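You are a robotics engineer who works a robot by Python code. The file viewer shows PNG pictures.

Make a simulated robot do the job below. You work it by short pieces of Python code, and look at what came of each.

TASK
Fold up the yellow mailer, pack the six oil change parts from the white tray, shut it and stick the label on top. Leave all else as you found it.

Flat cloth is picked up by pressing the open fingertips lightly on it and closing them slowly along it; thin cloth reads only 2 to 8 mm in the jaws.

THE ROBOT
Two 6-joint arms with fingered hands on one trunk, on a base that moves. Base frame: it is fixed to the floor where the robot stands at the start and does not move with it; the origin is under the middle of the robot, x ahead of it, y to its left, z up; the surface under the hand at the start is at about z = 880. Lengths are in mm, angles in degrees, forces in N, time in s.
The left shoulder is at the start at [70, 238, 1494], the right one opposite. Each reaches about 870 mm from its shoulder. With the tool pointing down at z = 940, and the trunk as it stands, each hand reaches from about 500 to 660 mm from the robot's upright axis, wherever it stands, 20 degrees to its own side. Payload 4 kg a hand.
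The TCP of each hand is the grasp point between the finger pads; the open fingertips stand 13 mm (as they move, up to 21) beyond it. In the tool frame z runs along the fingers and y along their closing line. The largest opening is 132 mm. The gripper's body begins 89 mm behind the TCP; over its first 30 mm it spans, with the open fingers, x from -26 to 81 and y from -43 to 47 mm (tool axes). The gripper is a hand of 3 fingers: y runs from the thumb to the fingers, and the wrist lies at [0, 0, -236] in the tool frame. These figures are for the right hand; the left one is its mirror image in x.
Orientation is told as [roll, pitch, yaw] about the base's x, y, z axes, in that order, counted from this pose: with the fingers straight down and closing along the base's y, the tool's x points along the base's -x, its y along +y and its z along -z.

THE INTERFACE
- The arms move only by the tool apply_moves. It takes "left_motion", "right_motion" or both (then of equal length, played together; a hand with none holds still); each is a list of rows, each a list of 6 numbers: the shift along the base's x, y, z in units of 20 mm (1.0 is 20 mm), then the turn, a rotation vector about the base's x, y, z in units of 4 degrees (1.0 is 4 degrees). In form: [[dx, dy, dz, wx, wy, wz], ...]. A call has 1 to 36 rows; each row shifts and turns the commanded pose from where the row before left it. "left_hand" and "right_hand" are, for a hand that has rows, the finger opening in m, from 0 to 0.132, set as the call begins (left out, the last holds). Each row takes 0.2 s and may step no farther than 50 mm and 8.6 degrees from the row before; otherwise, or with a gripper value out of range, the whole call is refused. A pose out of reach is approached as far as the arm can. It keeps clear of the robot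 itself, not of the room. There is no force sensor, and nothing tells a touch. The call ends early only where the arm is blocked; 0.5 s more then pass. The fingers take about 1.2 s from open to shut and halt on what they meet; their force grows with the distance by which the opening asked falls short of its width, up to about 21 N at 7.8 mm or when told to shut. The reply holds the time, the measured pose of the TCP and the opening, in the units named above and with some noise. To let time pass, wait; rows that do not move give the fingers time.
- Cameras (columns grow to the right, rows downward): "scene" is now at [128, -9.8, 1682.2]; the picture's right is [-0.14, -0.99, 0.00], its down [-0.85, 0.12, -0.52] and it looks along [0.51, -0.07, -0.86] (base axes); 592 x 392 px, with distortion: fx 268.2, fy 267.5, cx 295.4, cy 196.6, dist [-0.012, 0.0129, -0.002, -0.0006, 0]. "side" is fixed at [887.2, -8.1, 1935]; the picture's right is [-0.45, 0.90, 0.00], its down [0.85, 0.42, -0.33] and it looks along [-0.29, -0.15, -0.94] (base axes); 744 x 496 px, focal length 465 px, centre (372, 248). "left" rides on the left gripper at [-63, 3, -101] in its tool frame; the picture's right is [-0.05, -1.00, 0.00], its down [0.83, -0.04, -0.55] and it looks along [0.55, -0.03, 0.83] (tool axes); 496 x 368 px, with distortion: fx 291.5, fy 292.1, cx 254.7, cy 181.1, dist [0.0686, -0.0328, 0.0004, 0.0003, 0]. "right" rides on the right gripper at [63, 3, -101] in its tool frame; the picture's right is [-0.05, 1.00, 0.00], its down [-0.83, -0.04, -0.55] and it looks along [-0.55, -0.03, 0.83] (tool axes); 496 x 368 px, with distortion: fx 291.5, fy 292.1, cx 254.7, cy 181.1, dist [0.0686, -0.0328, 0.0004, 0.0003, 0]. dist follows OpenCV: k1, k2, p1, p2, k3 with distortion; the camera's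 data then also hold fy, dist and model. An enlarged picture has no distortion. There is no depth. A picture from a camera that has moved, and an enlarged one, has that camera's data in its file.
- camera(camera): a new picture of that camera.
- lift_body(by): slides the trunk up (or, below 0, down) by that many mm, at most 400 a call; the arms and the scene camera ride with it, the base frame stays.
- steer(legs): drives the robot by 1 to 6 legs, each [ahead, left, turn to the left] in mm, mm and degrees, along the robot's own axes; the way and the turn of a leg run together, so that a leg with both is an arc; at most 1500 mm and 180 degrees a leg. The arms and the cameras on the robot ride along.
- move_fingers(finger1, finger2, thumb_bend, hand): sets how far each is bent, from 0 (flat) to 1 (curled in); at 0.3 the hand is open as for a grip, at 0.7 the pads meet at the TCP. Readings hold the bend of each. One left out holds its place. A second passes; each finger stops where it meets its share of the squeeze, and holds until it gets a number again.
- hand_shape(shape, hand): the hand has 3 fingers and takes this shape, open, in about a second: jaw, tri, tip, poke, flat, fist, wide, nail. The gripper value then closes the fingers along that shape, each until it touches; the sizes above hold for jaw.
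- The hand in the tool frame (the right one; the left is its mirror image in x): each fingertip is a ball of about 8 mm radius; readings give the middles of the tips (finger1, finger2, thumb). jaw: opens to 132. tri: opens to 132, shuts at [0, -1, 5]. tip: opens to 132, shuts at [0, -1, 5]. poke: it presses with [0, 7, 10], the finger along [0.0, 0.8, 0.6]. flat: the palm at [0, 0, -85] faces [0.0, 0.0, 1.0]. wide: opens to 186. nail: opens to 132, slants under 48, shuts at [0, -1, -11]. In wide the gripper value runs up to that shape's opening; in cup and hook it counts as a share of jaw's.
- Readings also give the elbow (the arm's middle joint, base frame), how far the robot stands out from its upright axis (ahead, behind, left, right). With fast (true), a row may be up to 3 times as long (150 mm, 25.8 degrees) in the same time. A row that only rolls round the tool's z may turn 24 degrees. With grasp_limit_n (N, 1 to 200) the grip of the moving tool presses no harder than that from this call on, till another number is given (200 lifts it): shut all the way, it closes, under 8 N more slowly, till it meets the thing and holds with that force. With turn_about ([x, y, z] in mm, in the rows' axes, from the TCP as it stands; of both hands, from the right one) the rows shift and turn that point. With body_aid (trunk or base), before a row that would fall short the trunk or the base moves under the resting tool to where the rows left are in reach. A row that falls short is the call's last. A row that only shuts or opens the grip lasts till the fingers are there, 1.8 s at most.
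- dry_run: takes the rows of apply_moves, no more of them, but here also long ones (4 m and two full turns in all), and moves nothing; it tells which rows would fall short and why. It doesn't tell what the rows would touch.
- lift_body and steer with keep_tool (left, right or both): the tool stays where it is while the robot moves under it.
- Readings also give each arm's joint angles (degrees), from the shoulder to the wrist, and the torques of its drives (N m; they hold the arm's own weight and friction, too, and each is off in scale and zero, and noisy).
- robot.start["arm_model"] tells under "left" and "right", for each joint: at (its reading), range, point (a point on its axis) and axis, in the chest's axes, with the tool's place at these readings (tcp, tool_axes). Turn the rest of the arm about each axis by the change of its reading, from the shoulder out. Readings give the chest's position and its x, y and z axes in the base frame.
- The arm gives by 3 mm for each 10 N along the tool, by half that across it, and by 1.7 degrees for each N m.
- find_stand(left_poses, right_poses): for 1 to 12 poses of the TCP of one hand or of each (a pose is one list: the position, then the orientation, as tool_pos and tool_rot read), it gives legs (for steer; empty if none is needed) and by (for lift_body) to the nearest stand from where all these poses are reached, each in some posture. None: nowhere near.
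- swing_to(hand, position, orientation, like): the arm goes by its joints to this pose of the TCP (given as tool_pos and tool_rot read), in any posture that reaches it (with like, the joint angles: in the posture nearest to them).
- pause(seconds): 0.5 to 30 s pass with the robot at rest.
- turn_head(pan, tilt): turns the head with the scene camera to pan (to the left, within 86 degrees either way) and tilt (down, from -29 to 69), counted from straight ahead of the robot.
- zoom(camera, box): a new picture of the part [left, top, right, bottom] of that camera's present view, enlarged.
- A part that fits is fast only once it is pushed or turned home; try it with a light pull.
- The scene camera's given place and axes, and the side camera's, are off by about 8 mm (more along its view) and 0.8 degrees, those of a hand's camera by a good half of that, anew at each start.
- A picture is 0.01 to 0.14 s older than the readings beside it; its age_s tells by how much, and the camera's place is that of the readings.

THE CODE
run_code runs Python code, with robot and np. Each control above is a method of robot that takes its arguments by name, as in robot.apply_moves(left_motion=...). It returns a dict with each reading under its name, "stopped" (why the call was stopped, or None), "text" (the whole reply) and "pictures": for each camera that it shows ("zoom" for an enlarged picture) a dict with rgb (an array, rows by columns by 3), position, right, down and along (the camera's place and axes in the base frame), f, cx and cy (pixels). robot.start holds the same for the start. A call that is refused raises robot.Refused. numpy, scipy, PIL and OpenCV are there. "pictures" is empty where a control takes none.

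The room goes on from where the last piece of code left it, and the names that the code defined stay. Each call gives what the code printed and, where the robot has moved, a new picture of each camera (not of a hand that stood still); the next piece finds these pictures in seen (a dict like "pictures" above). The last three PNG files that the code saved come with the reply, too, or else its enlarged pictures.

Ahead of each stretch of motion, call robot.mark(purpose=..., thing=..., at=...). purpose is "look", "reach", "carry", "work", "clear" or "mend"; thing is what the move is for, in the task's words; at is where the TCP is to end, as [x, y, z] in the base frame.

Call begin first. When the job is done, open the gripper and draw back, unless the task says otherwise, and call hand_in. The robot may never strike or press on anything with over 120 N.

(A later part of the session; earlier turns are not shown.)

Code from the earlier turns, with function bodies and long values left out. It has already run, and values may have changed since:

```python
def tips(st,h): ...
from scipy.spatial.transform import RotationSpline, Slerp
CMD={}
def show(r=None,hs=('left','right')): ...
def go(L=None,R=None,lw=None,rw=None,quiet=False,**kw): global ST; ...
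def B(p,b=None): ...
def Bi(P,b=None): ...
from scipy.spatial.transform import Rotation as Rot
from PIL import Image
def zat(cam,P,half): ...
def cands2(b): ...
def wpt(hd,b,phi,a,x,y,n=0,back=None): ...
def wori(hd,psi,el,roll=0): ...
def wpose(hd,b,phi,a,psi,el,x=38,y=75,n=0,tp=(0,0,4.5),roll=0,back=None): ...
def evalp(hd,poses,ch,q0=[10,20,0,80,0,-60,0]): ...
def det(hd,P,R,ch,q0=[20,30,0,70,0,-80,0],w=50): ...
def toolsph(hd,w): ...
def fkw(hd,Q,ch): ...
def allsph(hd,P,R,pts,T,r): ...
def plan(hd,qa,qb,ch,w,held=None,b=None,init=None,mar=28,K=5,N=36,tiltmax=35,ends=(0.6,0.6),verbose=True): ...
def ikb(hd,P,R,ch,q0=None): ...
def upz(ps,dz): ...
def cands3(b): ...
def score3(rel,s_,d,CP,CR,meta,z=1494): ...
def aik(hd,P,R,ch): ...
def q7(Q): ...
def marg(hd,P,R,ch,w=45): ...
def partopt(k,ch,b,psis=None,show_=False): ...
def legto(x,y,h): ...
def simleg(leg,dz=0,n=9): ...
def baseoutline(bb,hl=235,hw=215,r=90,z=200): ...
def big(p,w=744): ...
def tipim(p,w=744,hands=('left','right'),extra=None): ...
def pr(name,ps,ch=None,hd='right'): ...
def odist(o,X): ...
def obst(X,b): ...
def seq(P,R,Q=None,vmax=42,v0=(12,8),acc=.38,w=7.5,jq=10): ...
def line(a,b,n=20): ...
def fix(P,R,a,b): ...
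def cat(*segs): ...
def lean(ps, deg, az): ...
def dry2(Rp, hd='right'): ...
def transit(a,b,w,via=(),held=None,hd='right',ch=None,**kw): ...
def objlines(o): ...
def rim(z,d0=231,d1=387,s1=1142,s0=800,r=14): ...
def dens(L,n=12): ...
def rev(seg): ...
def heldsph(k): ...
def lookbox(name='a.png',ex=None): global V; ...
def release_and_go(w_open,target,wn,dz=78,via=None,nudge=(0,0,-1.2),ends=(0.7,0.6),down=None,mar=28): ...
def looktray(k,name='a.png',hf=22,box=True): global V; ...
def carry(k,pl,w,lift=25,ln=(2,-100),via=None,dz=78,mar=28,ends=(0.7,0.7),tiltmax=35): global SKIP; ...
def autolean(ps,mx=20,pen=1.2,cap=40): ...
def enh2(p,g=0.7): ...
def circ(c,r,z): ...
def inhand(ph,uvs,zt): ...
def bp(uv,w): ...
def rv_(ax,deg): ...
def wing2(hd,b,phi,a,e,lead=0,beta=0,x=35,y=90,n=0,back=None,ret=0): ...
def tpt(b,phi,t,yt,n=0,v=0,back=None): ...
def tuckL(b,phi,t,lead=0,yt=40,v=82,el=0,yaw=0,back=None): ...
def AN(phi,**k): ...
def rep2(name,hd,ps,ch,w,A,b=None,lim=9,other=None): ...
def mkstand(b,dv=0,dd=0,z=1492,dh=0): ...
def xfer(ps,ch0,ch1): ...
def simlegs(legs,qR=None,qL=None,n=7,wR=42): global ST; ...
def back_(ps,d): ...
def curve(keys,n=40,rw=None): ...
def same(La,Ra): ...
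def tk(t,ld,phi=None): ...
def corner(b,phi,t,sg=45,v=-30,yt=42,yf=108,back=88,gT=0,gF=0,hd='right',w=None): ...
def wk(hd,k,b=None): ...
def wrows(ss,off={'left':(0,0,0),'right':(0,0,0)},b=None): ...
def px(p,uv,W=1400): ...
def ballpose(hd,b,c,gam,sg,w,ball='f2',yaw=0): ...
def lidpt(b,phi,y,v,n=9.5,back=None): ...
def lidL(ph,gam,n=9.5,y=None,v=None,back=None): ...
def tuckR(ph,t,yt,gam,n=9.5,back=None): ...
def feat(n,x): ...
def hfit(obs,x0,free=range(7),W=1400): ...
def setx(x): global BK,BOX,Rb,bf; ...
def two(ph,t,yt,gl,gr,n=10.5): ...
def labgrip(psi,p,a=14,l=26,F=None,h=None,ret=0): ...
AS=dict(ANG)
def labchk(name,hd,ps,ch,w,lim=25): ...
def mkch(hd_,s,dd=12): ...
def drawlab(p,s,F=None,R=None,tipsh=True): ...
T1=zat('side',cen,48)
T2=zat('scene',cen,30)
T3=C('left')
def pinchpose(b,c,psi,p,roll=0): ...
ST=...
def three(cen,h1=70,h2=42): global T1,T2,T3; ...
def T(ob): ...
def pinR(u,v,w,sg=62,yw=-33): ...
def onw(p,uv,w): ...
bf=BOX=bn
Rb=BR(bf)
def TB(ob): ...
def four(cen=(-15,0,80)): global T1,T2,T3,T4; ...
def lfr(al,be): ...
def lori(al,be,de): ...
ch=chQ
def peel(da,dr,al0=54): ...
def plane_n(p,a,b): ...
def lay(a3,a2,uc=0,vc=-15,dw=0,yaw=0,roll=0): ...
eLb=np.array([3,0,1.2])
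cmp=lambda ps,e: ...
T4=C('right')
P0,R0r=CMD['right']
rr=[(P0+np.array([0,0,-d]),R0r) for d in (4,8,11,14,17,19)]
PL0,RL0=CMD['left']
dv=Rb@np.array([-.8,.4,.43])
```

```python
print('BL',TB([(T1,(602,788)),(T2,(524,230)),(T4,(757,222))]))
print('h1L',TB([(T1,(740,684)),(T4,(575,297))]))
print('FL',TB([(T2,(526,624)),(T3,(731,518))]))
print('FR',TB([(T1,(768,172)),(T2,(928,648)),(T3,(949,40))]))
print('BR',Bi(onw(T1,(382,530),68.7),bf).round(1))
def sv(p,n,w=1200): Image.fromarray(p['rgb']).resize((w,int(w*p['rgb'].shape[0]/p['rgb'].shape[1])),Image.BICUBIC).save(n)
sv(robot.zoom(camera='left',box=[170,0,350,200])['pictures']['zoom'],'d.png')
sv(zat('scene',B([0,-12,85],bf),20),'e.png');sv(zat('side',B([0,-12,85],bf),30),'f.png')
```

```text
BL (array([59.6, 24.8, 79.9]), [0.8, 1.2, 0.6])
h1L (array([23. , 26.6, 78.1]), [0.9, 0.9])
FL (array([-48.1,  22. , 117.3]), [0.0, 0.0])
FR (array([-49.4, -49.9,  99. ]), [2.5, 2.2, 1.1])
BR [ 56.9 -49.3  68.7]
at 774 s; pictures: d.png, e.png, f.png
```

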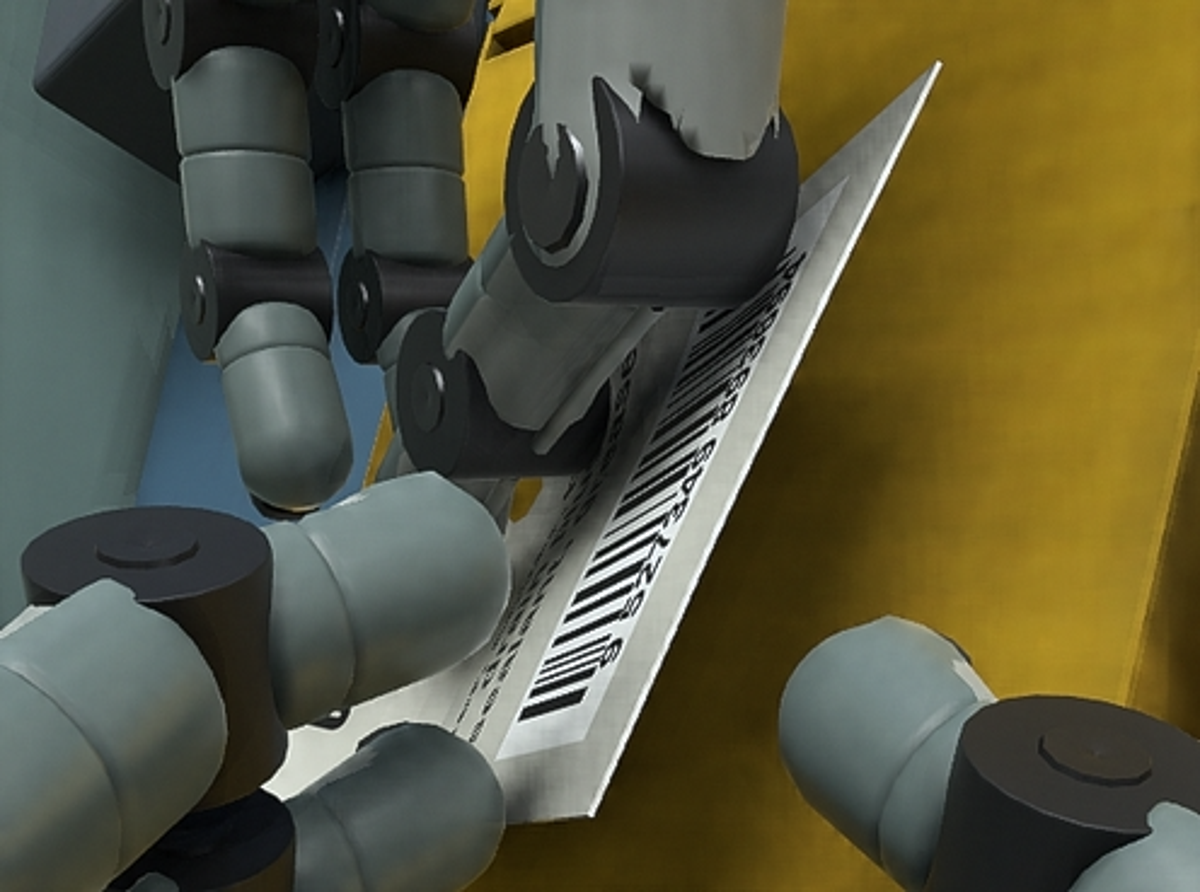

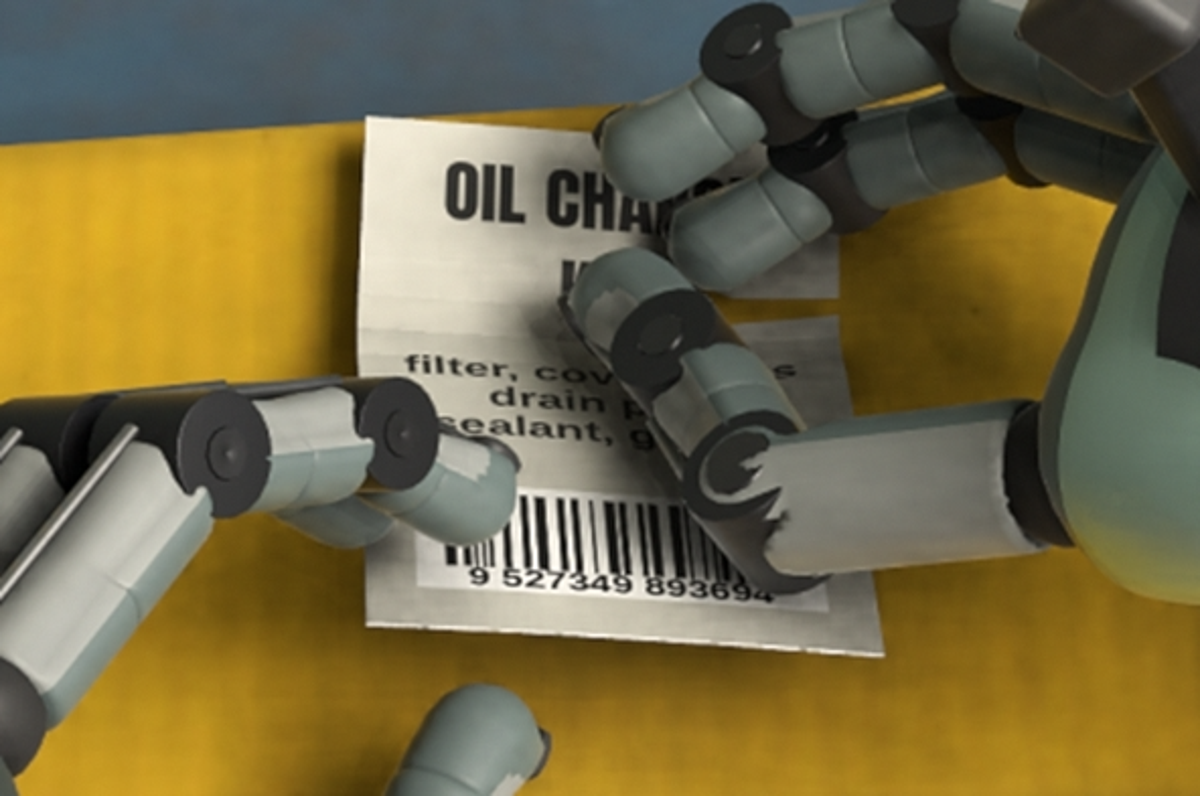

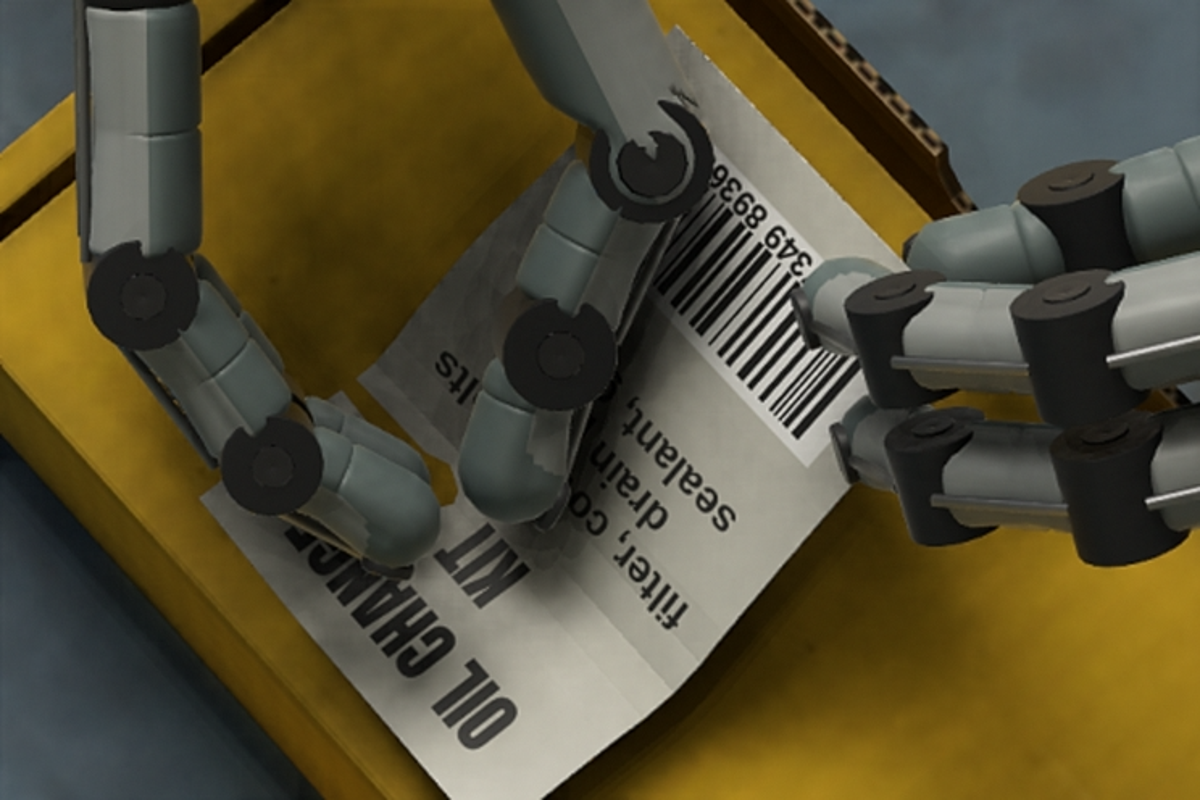

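```python
def pinL(u,v,w,sg=58,yw=20): return ballpose('left',bf,(u,v,w),0,sg,4,yaw=yw)
Rnow=(np.array(ST['right_tool_pos']),CMD['right'][1],4)
for yw in (0,12,24,36):
    ps=pinL(40,14,76.5,58,yw);rep2('L back yw%d turn %d'%(yw,np.degrees(Rot.from_matrix(ps[1]@CMD['left'][1].T).magnitude())),'left',ps,ch,4,AS,b=bf,lim=8,other=Rnow)
for yw in (12,24):
  for u,v in ((-42,14),(-42,-9),(44,-9)):
    rep2('L %d %d yw%d'%(u,v,yw),'left',pinL(u,v,76,58,yw),ch,4,AS,b=bf,lim=8,other=(*pinR(-20,-78,75,62,-40),4))
for u,v,yw in ((36,-31,-28),(0,-36,-28),(0,-36,-31),(-42,-37,-28),(-42,-37,-32),(-20,-78,-40),(-30,-80,-40)):
    rep2('R %d %d yw%d'%(u,v,yw),'right',pinR(u,v,75.5,62,yw),ch,4,AS,b=bf,lim=8,other=(*pinL(40,14,76.5,58,12),4))
```

```text
L back yw0 turn 49 l [32, -1, 37, 58, -82, -20] reach16 lid:f2tip:-0 OTHER:f1tip:8
L back yw12 turn 46 l [20, -1, 55, 59, -75, -8] reach48 lid:f2tip:-0 OTHER:thtip:5
L back yw24 turn 45 l [12, -3, 67, 57, -66, 1] reach76 lid:f2tip:-0 OTHER:thtip:2
L back yw36 turn 47 l [5, -6, 76, 52, -57, 10] reach100 lid:f2tip:-0 OTHER:thtip:-1
L -42 14 yw12 l [3, 0, 77, 59, -78, -4] reach105 lid:f2tip:1
L -42 -9 yw12 l [3, -4, 78, 56, -78, -3] reach105 lid:f2tip:1 OTHER:f1tip:26
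L 44 -9 yw12 l [21, -3, 54, 57, -74, -8] reach45 lid:f2tip:-1
L -42 14 yw24 l [-4, -2, 85, 57, -68, 3] reach130 lid:f2tip:1
L -42 -9 yw24 l [-4, -6, 85, 53, -68, 3] reach130 lid:f2tip:1 OTHER:thtip:25
L 44 -9 yw24 l [12, -5, 66, 55, -65, 2] reach73 lid:f2tip:-1
R 36 -31 yw-28 r [3, -7, 74, 57, -54, 5] reach95 lid:f2tip:-1 sign:wrist:35 OTHER:thtip:6
R 0 -36 yw-28 r [-3, -8, 81, 56, -55, 5] reach118 lid:f2tip:-0 OTHER:f1tip:21
R 0 -36 yw-31 r [-5, -9, 83, 55, -53, 6] reach122 lid:f2tip:-0 OTHER:f1tip:21
R -42 -37 yw-28 r [-11, -9, 89, 55, -56, 4] reach142 lid:f2tip:1
R -42 -37 yw-32 r [-13, -11, 90, 54, -53, 5] reach147 lid:f2tip:1
R -20 -78 yw-40 r [-13, -7, 91, 56, -46, 11] reach151 lid:f2tip:0 wingR:f2:7 sR:f2:5 iR:f2:5
R -30 -80 yw-40 r [-15, -7, 93, 56, -46, 10] reach156 lid:f2tip:0 wingR:f2:7 oR:f2:8 sR:f2:4 iR:f2:4
at 774 s; pictures: none, as the robot has not moved
```

```python
def pinL(u,v,w,sg=58,yw=12): return ballpose('left',bf,(u,v,w),0,sg,22,yaw=yw)
PL0,RL0=CMD['left'];Le=cmp(pinL(44,16,96),eLb);sl=Slerp([0,1],Rot.from_matrix([RL0,Le[1]]));Rs=lambda s:sl(s).as_matrix()
keys=[(PL0,RL0),(PL0+Rb@np.array([-7,16,3]),Rs(.03)),(PL0+Rb@np.array([-3,32,19]),Rs(.3)),(cmp(pinL(26,38,116),eLb)[0],Rs(.75)),(cmp(pinL(42,21,106),eLb)[0],Rs(.97)),Le]
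ll=seq(*curve(keys),vmax=20,v0=(7,6),w=7.5)
for i,ps in enumerate(ll):
    ft=Bi(ps[0]+eLb+np.array(ST['left_fingertips'])@ps[1].T,bf);rep2(str(i)+str(ft[1:].round().astype(int).tolist()),'left',(ps[0]+eLb,ps[1]),ch,22,AS,b=bf,lim=10,other=Rnow)
rep2('press','left',pinL(44,16,76.5),ch,22,AS,b=bf,lim=10,other=Rnow)
robot.mark(purpose='reach',thing='label',at=Le[0].round().tolist())
go(L=ll)
print(Bi(tips(ST,'left'),bf).round(1),Bi(tips(ST,'right'),bf).round(1))
four((0,-10,85))
```

```text
0[[-25, 33, 113], [-56, 16, 92]] l [-16, -7, 97, 55, -48, -39] reach172 OTHER:f1tip:38
1[[-29, 43, 116], [-61, 26, 96]] l [-16, -4, 98, 56, -50, -35] reach178 
2[[-27, 54, 125], [-62, 37, 109]] l [-14, -1, 100, 55, -57, -25] reach184 
3[[-18, 57, 126], [-54, 40, 116]] l [-9, 1, 98, 55, -63, -17] reach175 
4[[0, 53, 124], [-38, 37, 118]] l [-3, 2, 92, 56, -68, -11] reach155 
5[[17, 45, 122], [-21, 29, 120]] l [3, 1, 86, 56, -72, -8] reach133 
6[[32, 35, 118], [-6, 20, 122]] l [9, 0, 78, 57, -76, -4] reach107 OTHER:thtip:35
7[[40, 24, 111], [2, 10, 118]] l [14, 0, 71, 57, -78, -3] reach85 OTHER:thtip:24
8[[43, 18, 103], [5, 4, 112]] l [17, -1, 65, 58, -78, -3] reach71 OTHER:thtip:17
9[[44, 15, 96], [6, 1, 106]] l [18, -1, 63, 58, -78, -4] reach64 OTHER:thtip:11
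press l [19, -1, 57, 59, -75, -8] reach51 lid:f2tip:-0 OTHER:thtip:7
t 777.5 stopped None base [184.7, 41.0, -18.6] chest z 1492.8
left [ 698.2 -104.7  991.3] err [ 3.8 -0.7  1. ] [ 0.2  0.3 -0.3] w 21.9 q [ 18.2  -1.3  62.2  57.9 -78.   -3.4] 
    tq [11.49, 0.4, 6.01, 0.7, 0.1, 0.1] tips [[-11.9, 18.6, 5.5], [11.4, 18.8, 5.5], [0.0, -19.9, 4.0]]
[[ 47.4   2.5 115.5]
 [ 44.9  14.6  95.8]
 [  8.1   2.1 106.5]] [[ 42.3 -19.7  97.2]
 [ 37.  -30.5  75.8]
 [ 20.5 -16.6  86.6]]
at 778 s; pictures: scene, left, side, a.png, b.png, c.png
```

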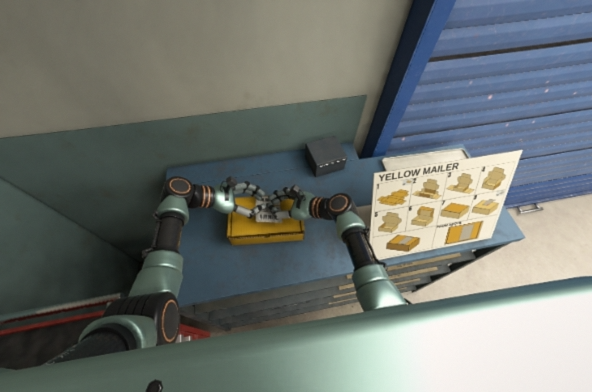

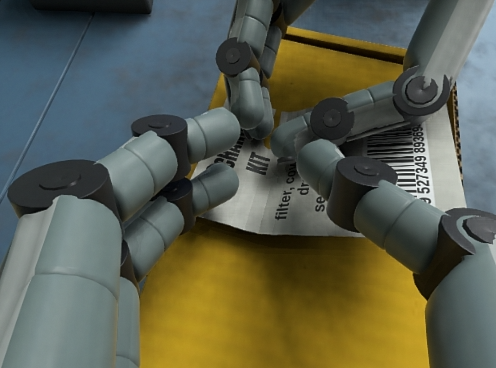

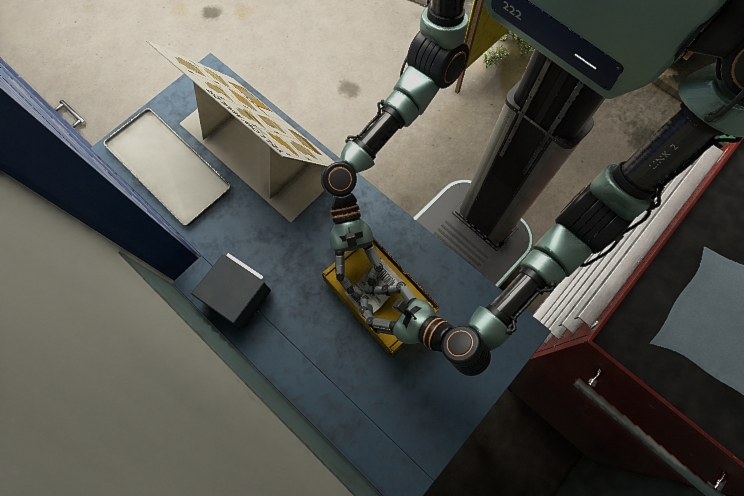

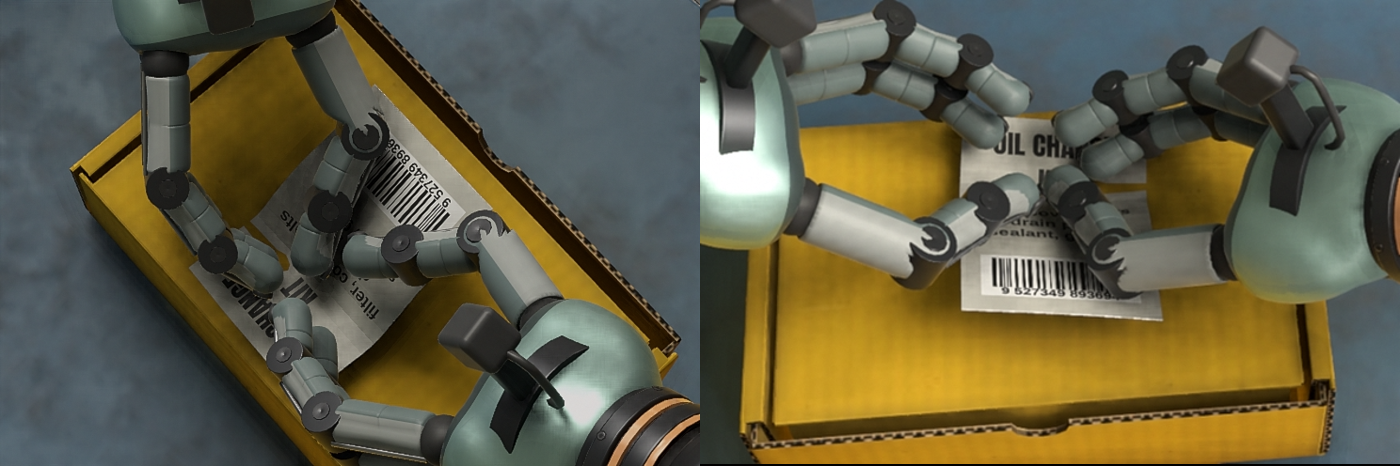

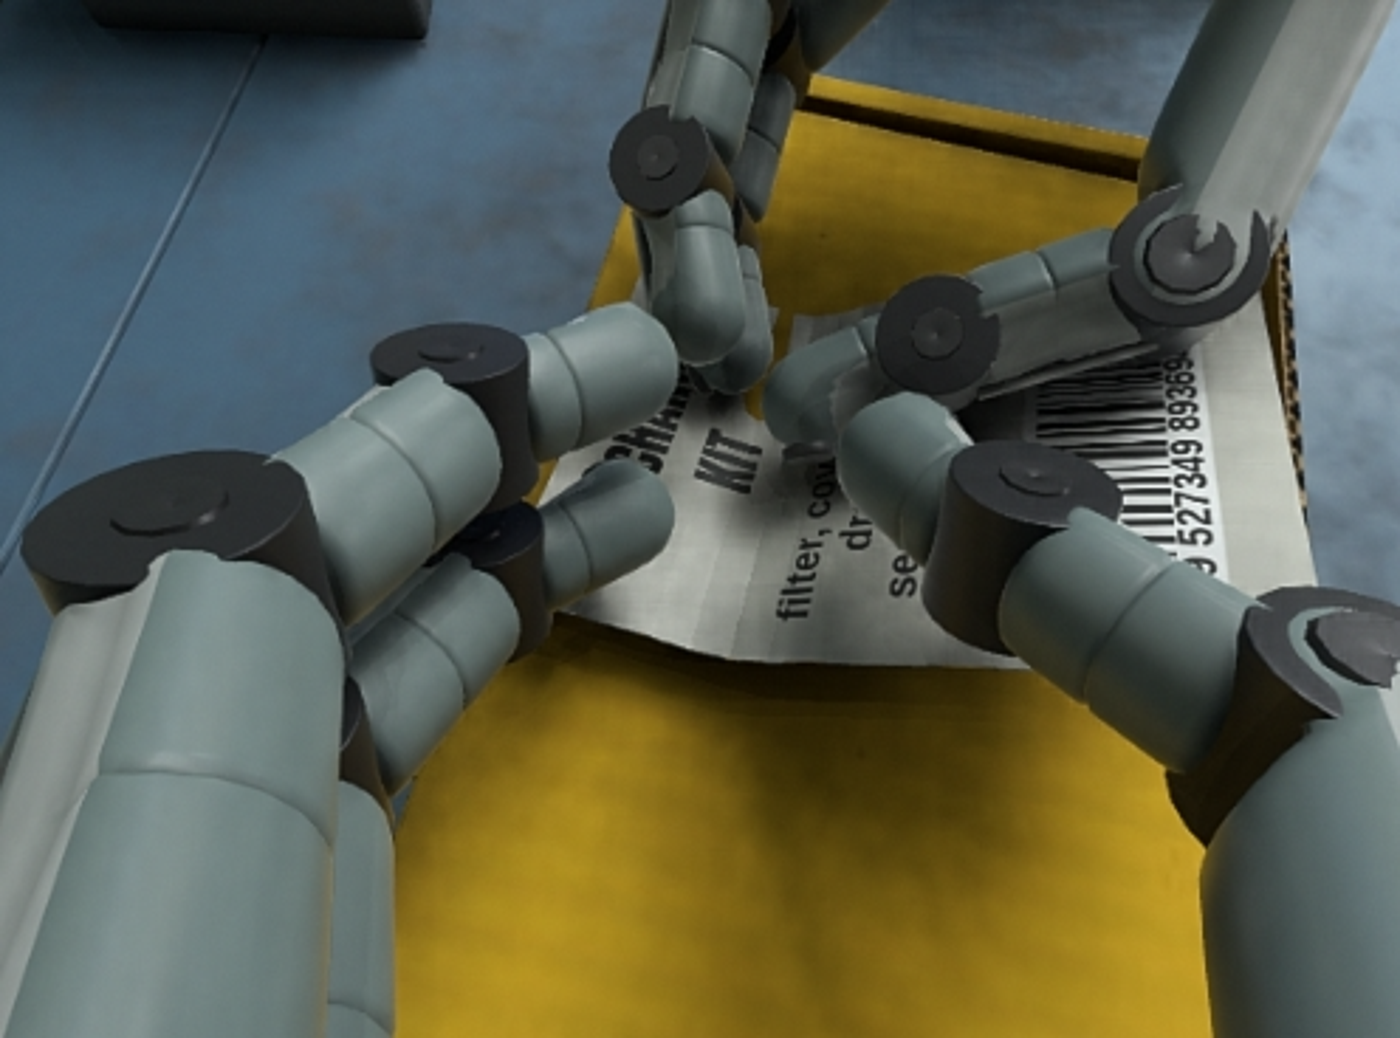

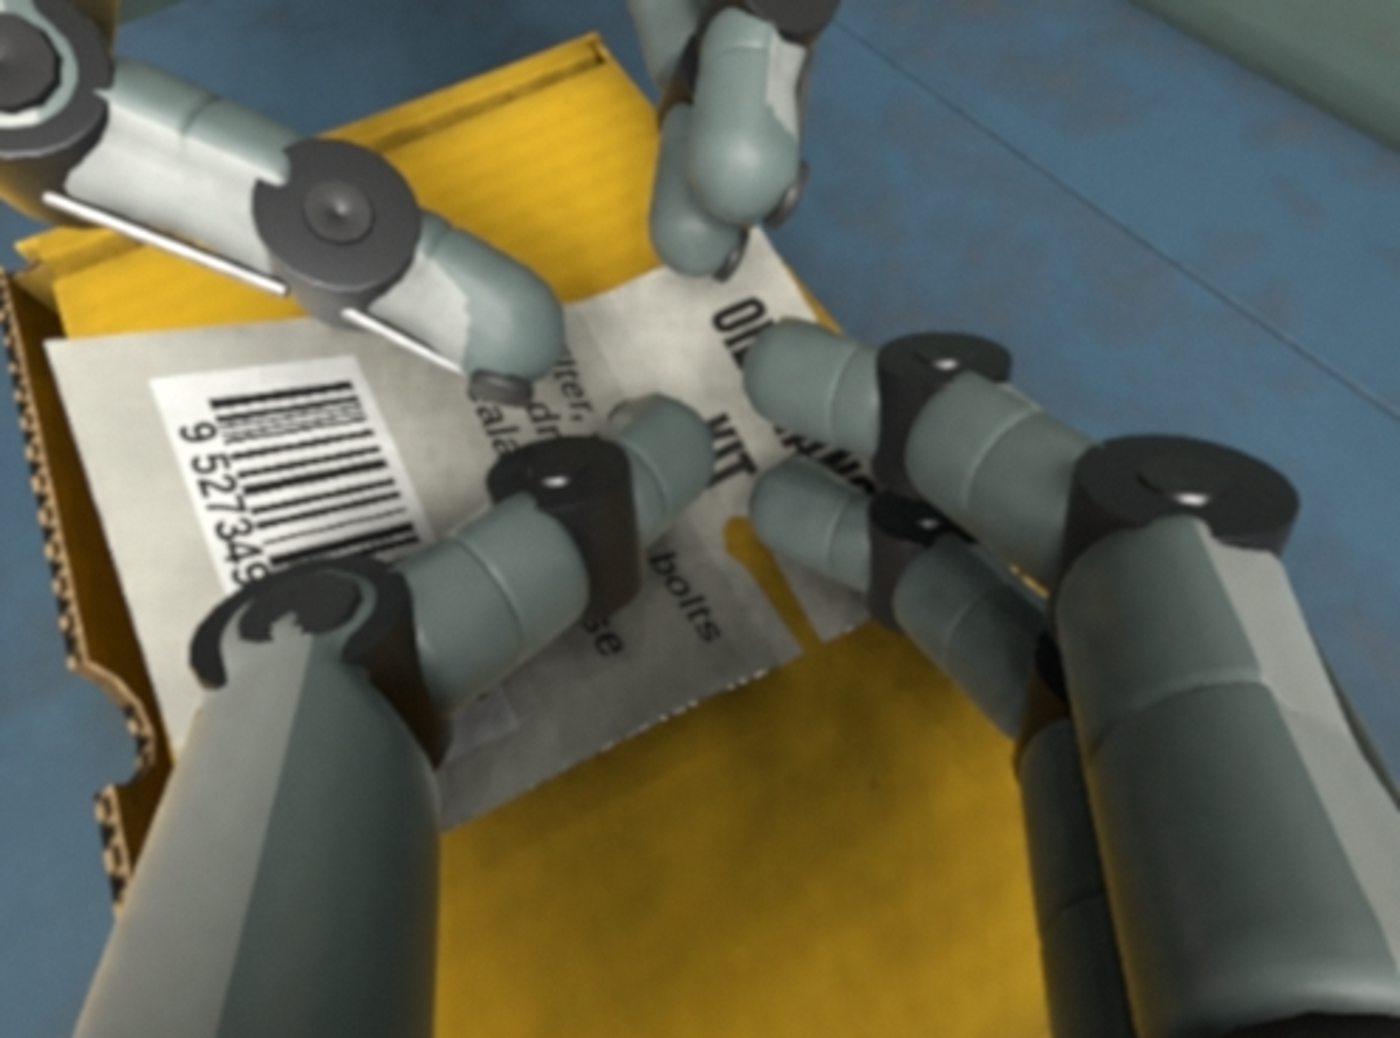

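```python
PL0,RL0=CMD['left']
ll=[(PL0+Rb@np.array(d,float),RL0) for d in ((-.5,1,-5),(-1,2,-11),(-1,2.5,-16),(-1,2.5,-20),(-1,2.5,-23),(-1,2.5,-25))]
robot.mark(purpose='work',thing='label',at=ll[-1][0].round().tolist())
go(L=ll)
print(Bi(tips(ST,'left'),bf).round(1),Bi(tips(ST,'right'),bf).round(1))
four((0,-10,85))
```

```text
t 779.2 stopped None base [184.7, 41.0, -18.6] chest z 1491.5
left [ 698.5 -101.9  971.5] err [ 4.  -0.6  6.2] [-0.6 -0.2 -0.4] w 22.4 q [ 19.6  -0.9  56.3  59.7 -75.4  -8.2] 
    tq [5.78, 2.19, 1.25, -1.92, 0.29, 0.17] tips [[-11.9, 18.6, 5.5], [11.9, 16.5, 5.0], [0.0, -19.9, 4.0]]
[[46.5  5.2 96.1]
 [41.9 17.4 76. ]
 [ 7.3  4.8 86.5]] [[ 41.3 -18.4  98.4]
 [ 36.4 -28.3  76.7]
 [ 19.5 -15.3  87.8]]
at 779 s; pictures: scene, left, side, a.png, b.png, c.png
```

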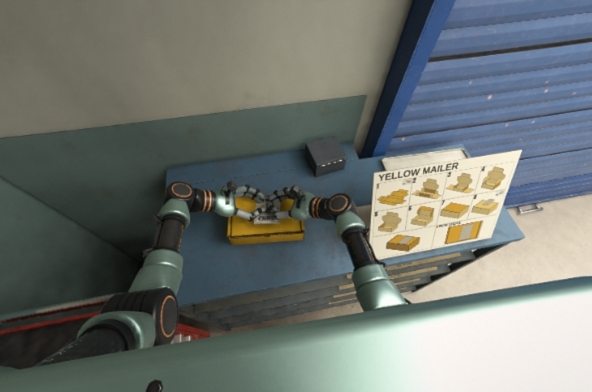

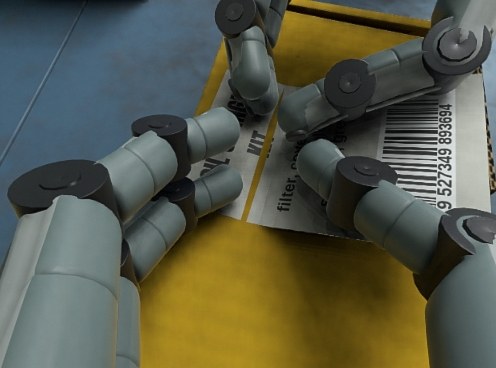

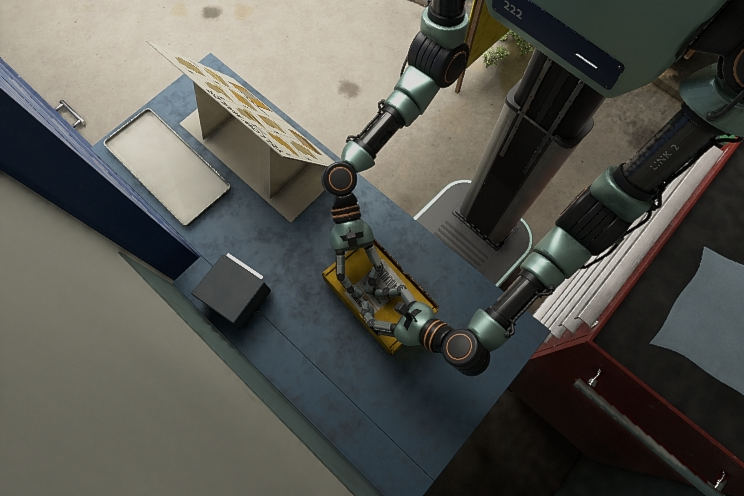

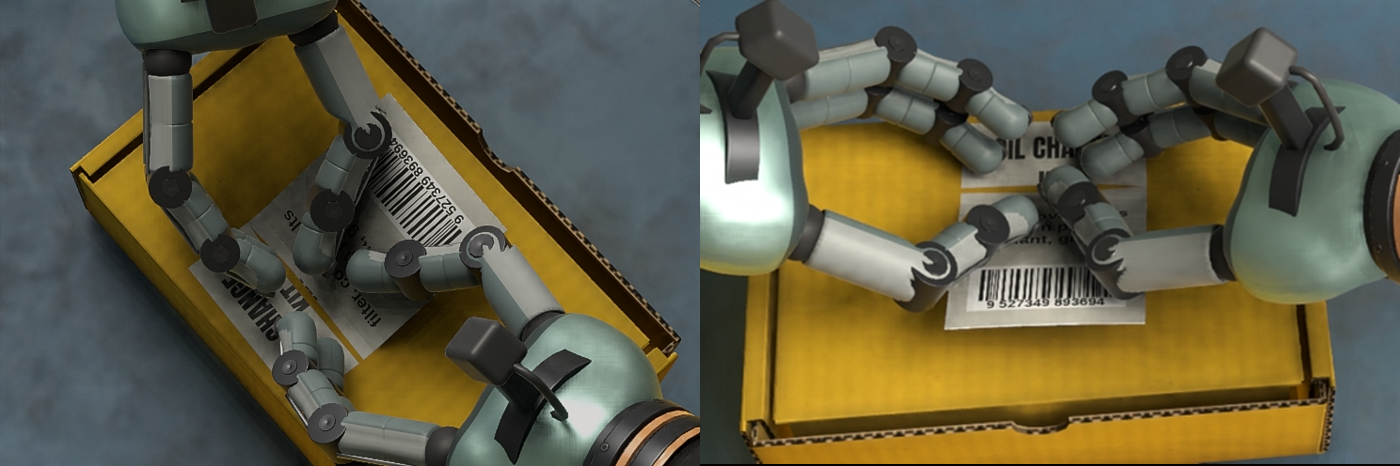

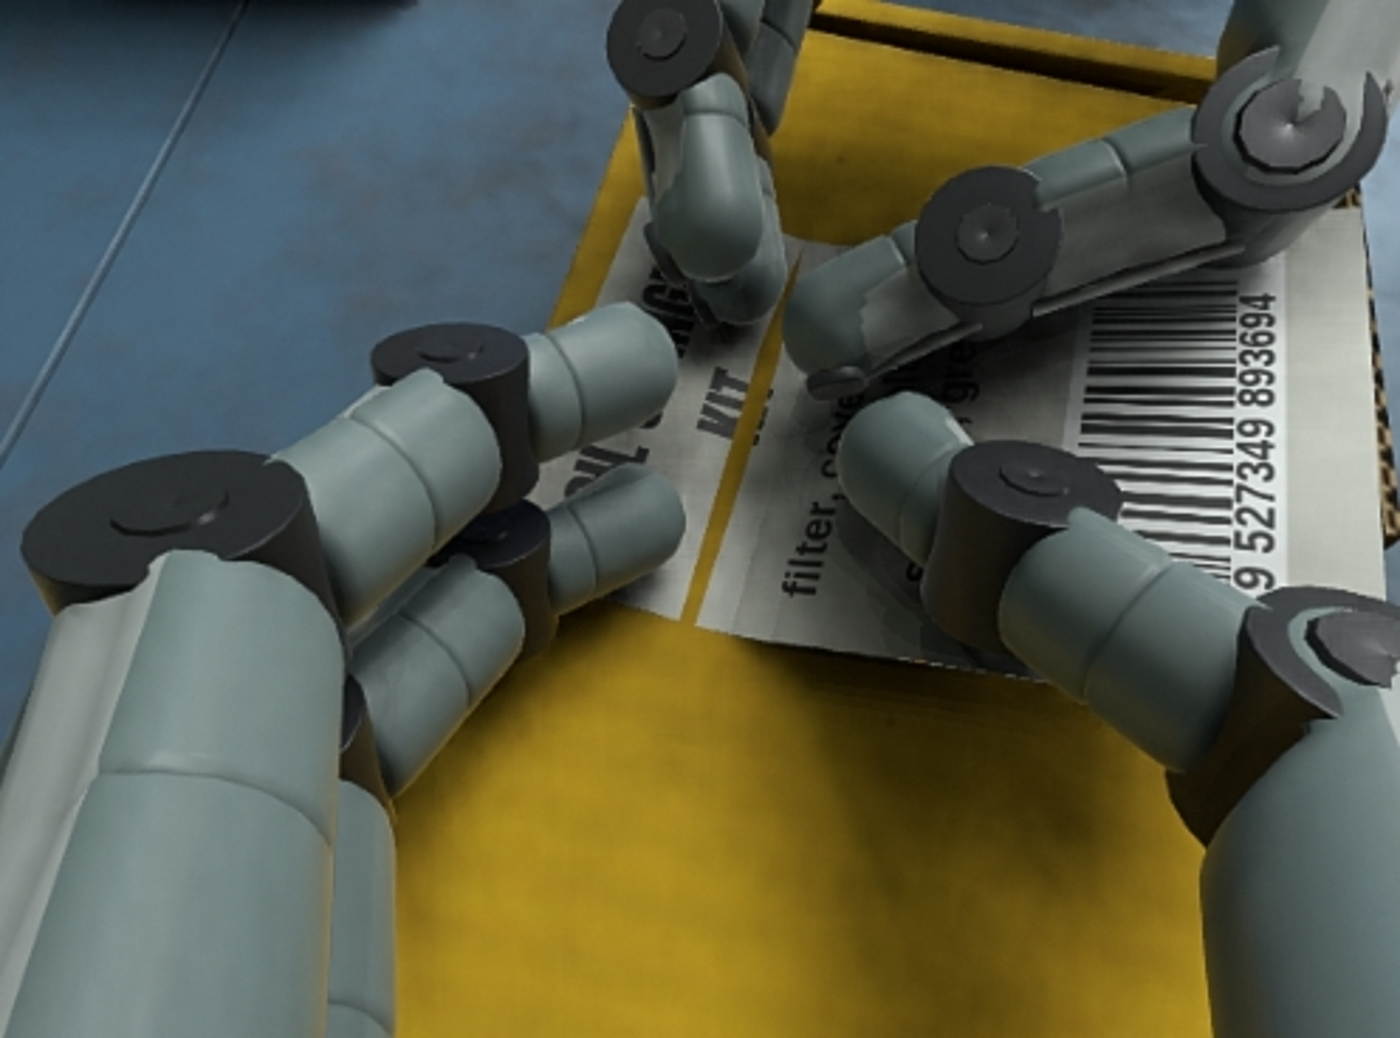

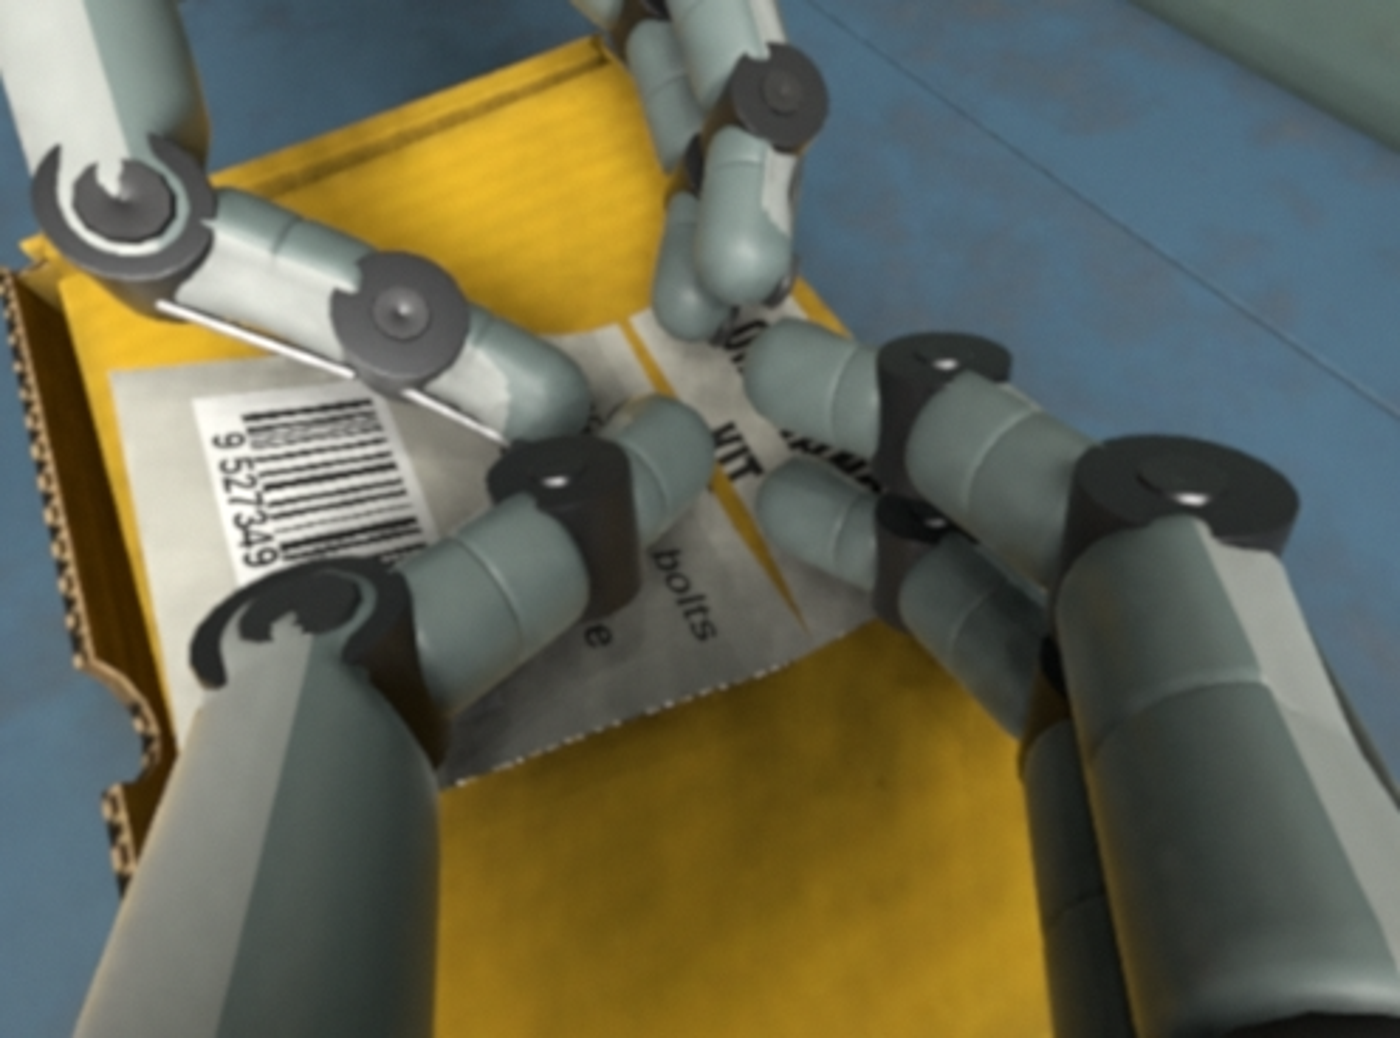

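```python
P0,R0r=CMD['right']
rr=[(P0+Rb@np.array(d,float),R0r) for d in ((-1,-1.5,2),(-6,-4.5,2.6),(-14,-6,2.4),(-24,-6.5,2.2),(-35,-6.5,1.9),(-46,-6.5,1.6),(-57,-6.5,1.3),(-67,-6.5,1),(-75,-6.5,.7),(-80,-6.5,.3))]
robot.mark(purpose='work',thing='label',at=rr[-1][0].round().tolist())
go(R=rr)
print(Bi(tips(ST,'left'),bf).round(1),Bi(tips(ST,'right'),bf).round(1))
four((0,-10,75))
```

```text
t 781.7 stopped None base [184.6, 41.0, -18.6] chest z 1491.4
right [ 611.2 -113.6  969.2] err [ 6.2 -4.7  4.3] [-0.  -0.9 -0.2] w 3.5 q [-10.9  -8.2  88.4  56.9 -55.5   2.8] 
    tq [-0.75, -0.55, 1.87, -0.64, -0.64, 0.06] tips [[12.3, 10.6, 5.9], [-12.7, 6.0, 3.5], [-0.4, -10.2, 4.1]]
[[46.5  4.6 96.9]
 [43.2 16.6 76.9]
 [ 7.3  4.2 87.3]] [[-35.7 -27.4  94.7]
 [-46.  -37.3  73.6]
 [-57.4 -24.2  84.1]]
at 782 s; pictures: scene, right, side, a.png, b.png, c.png
```

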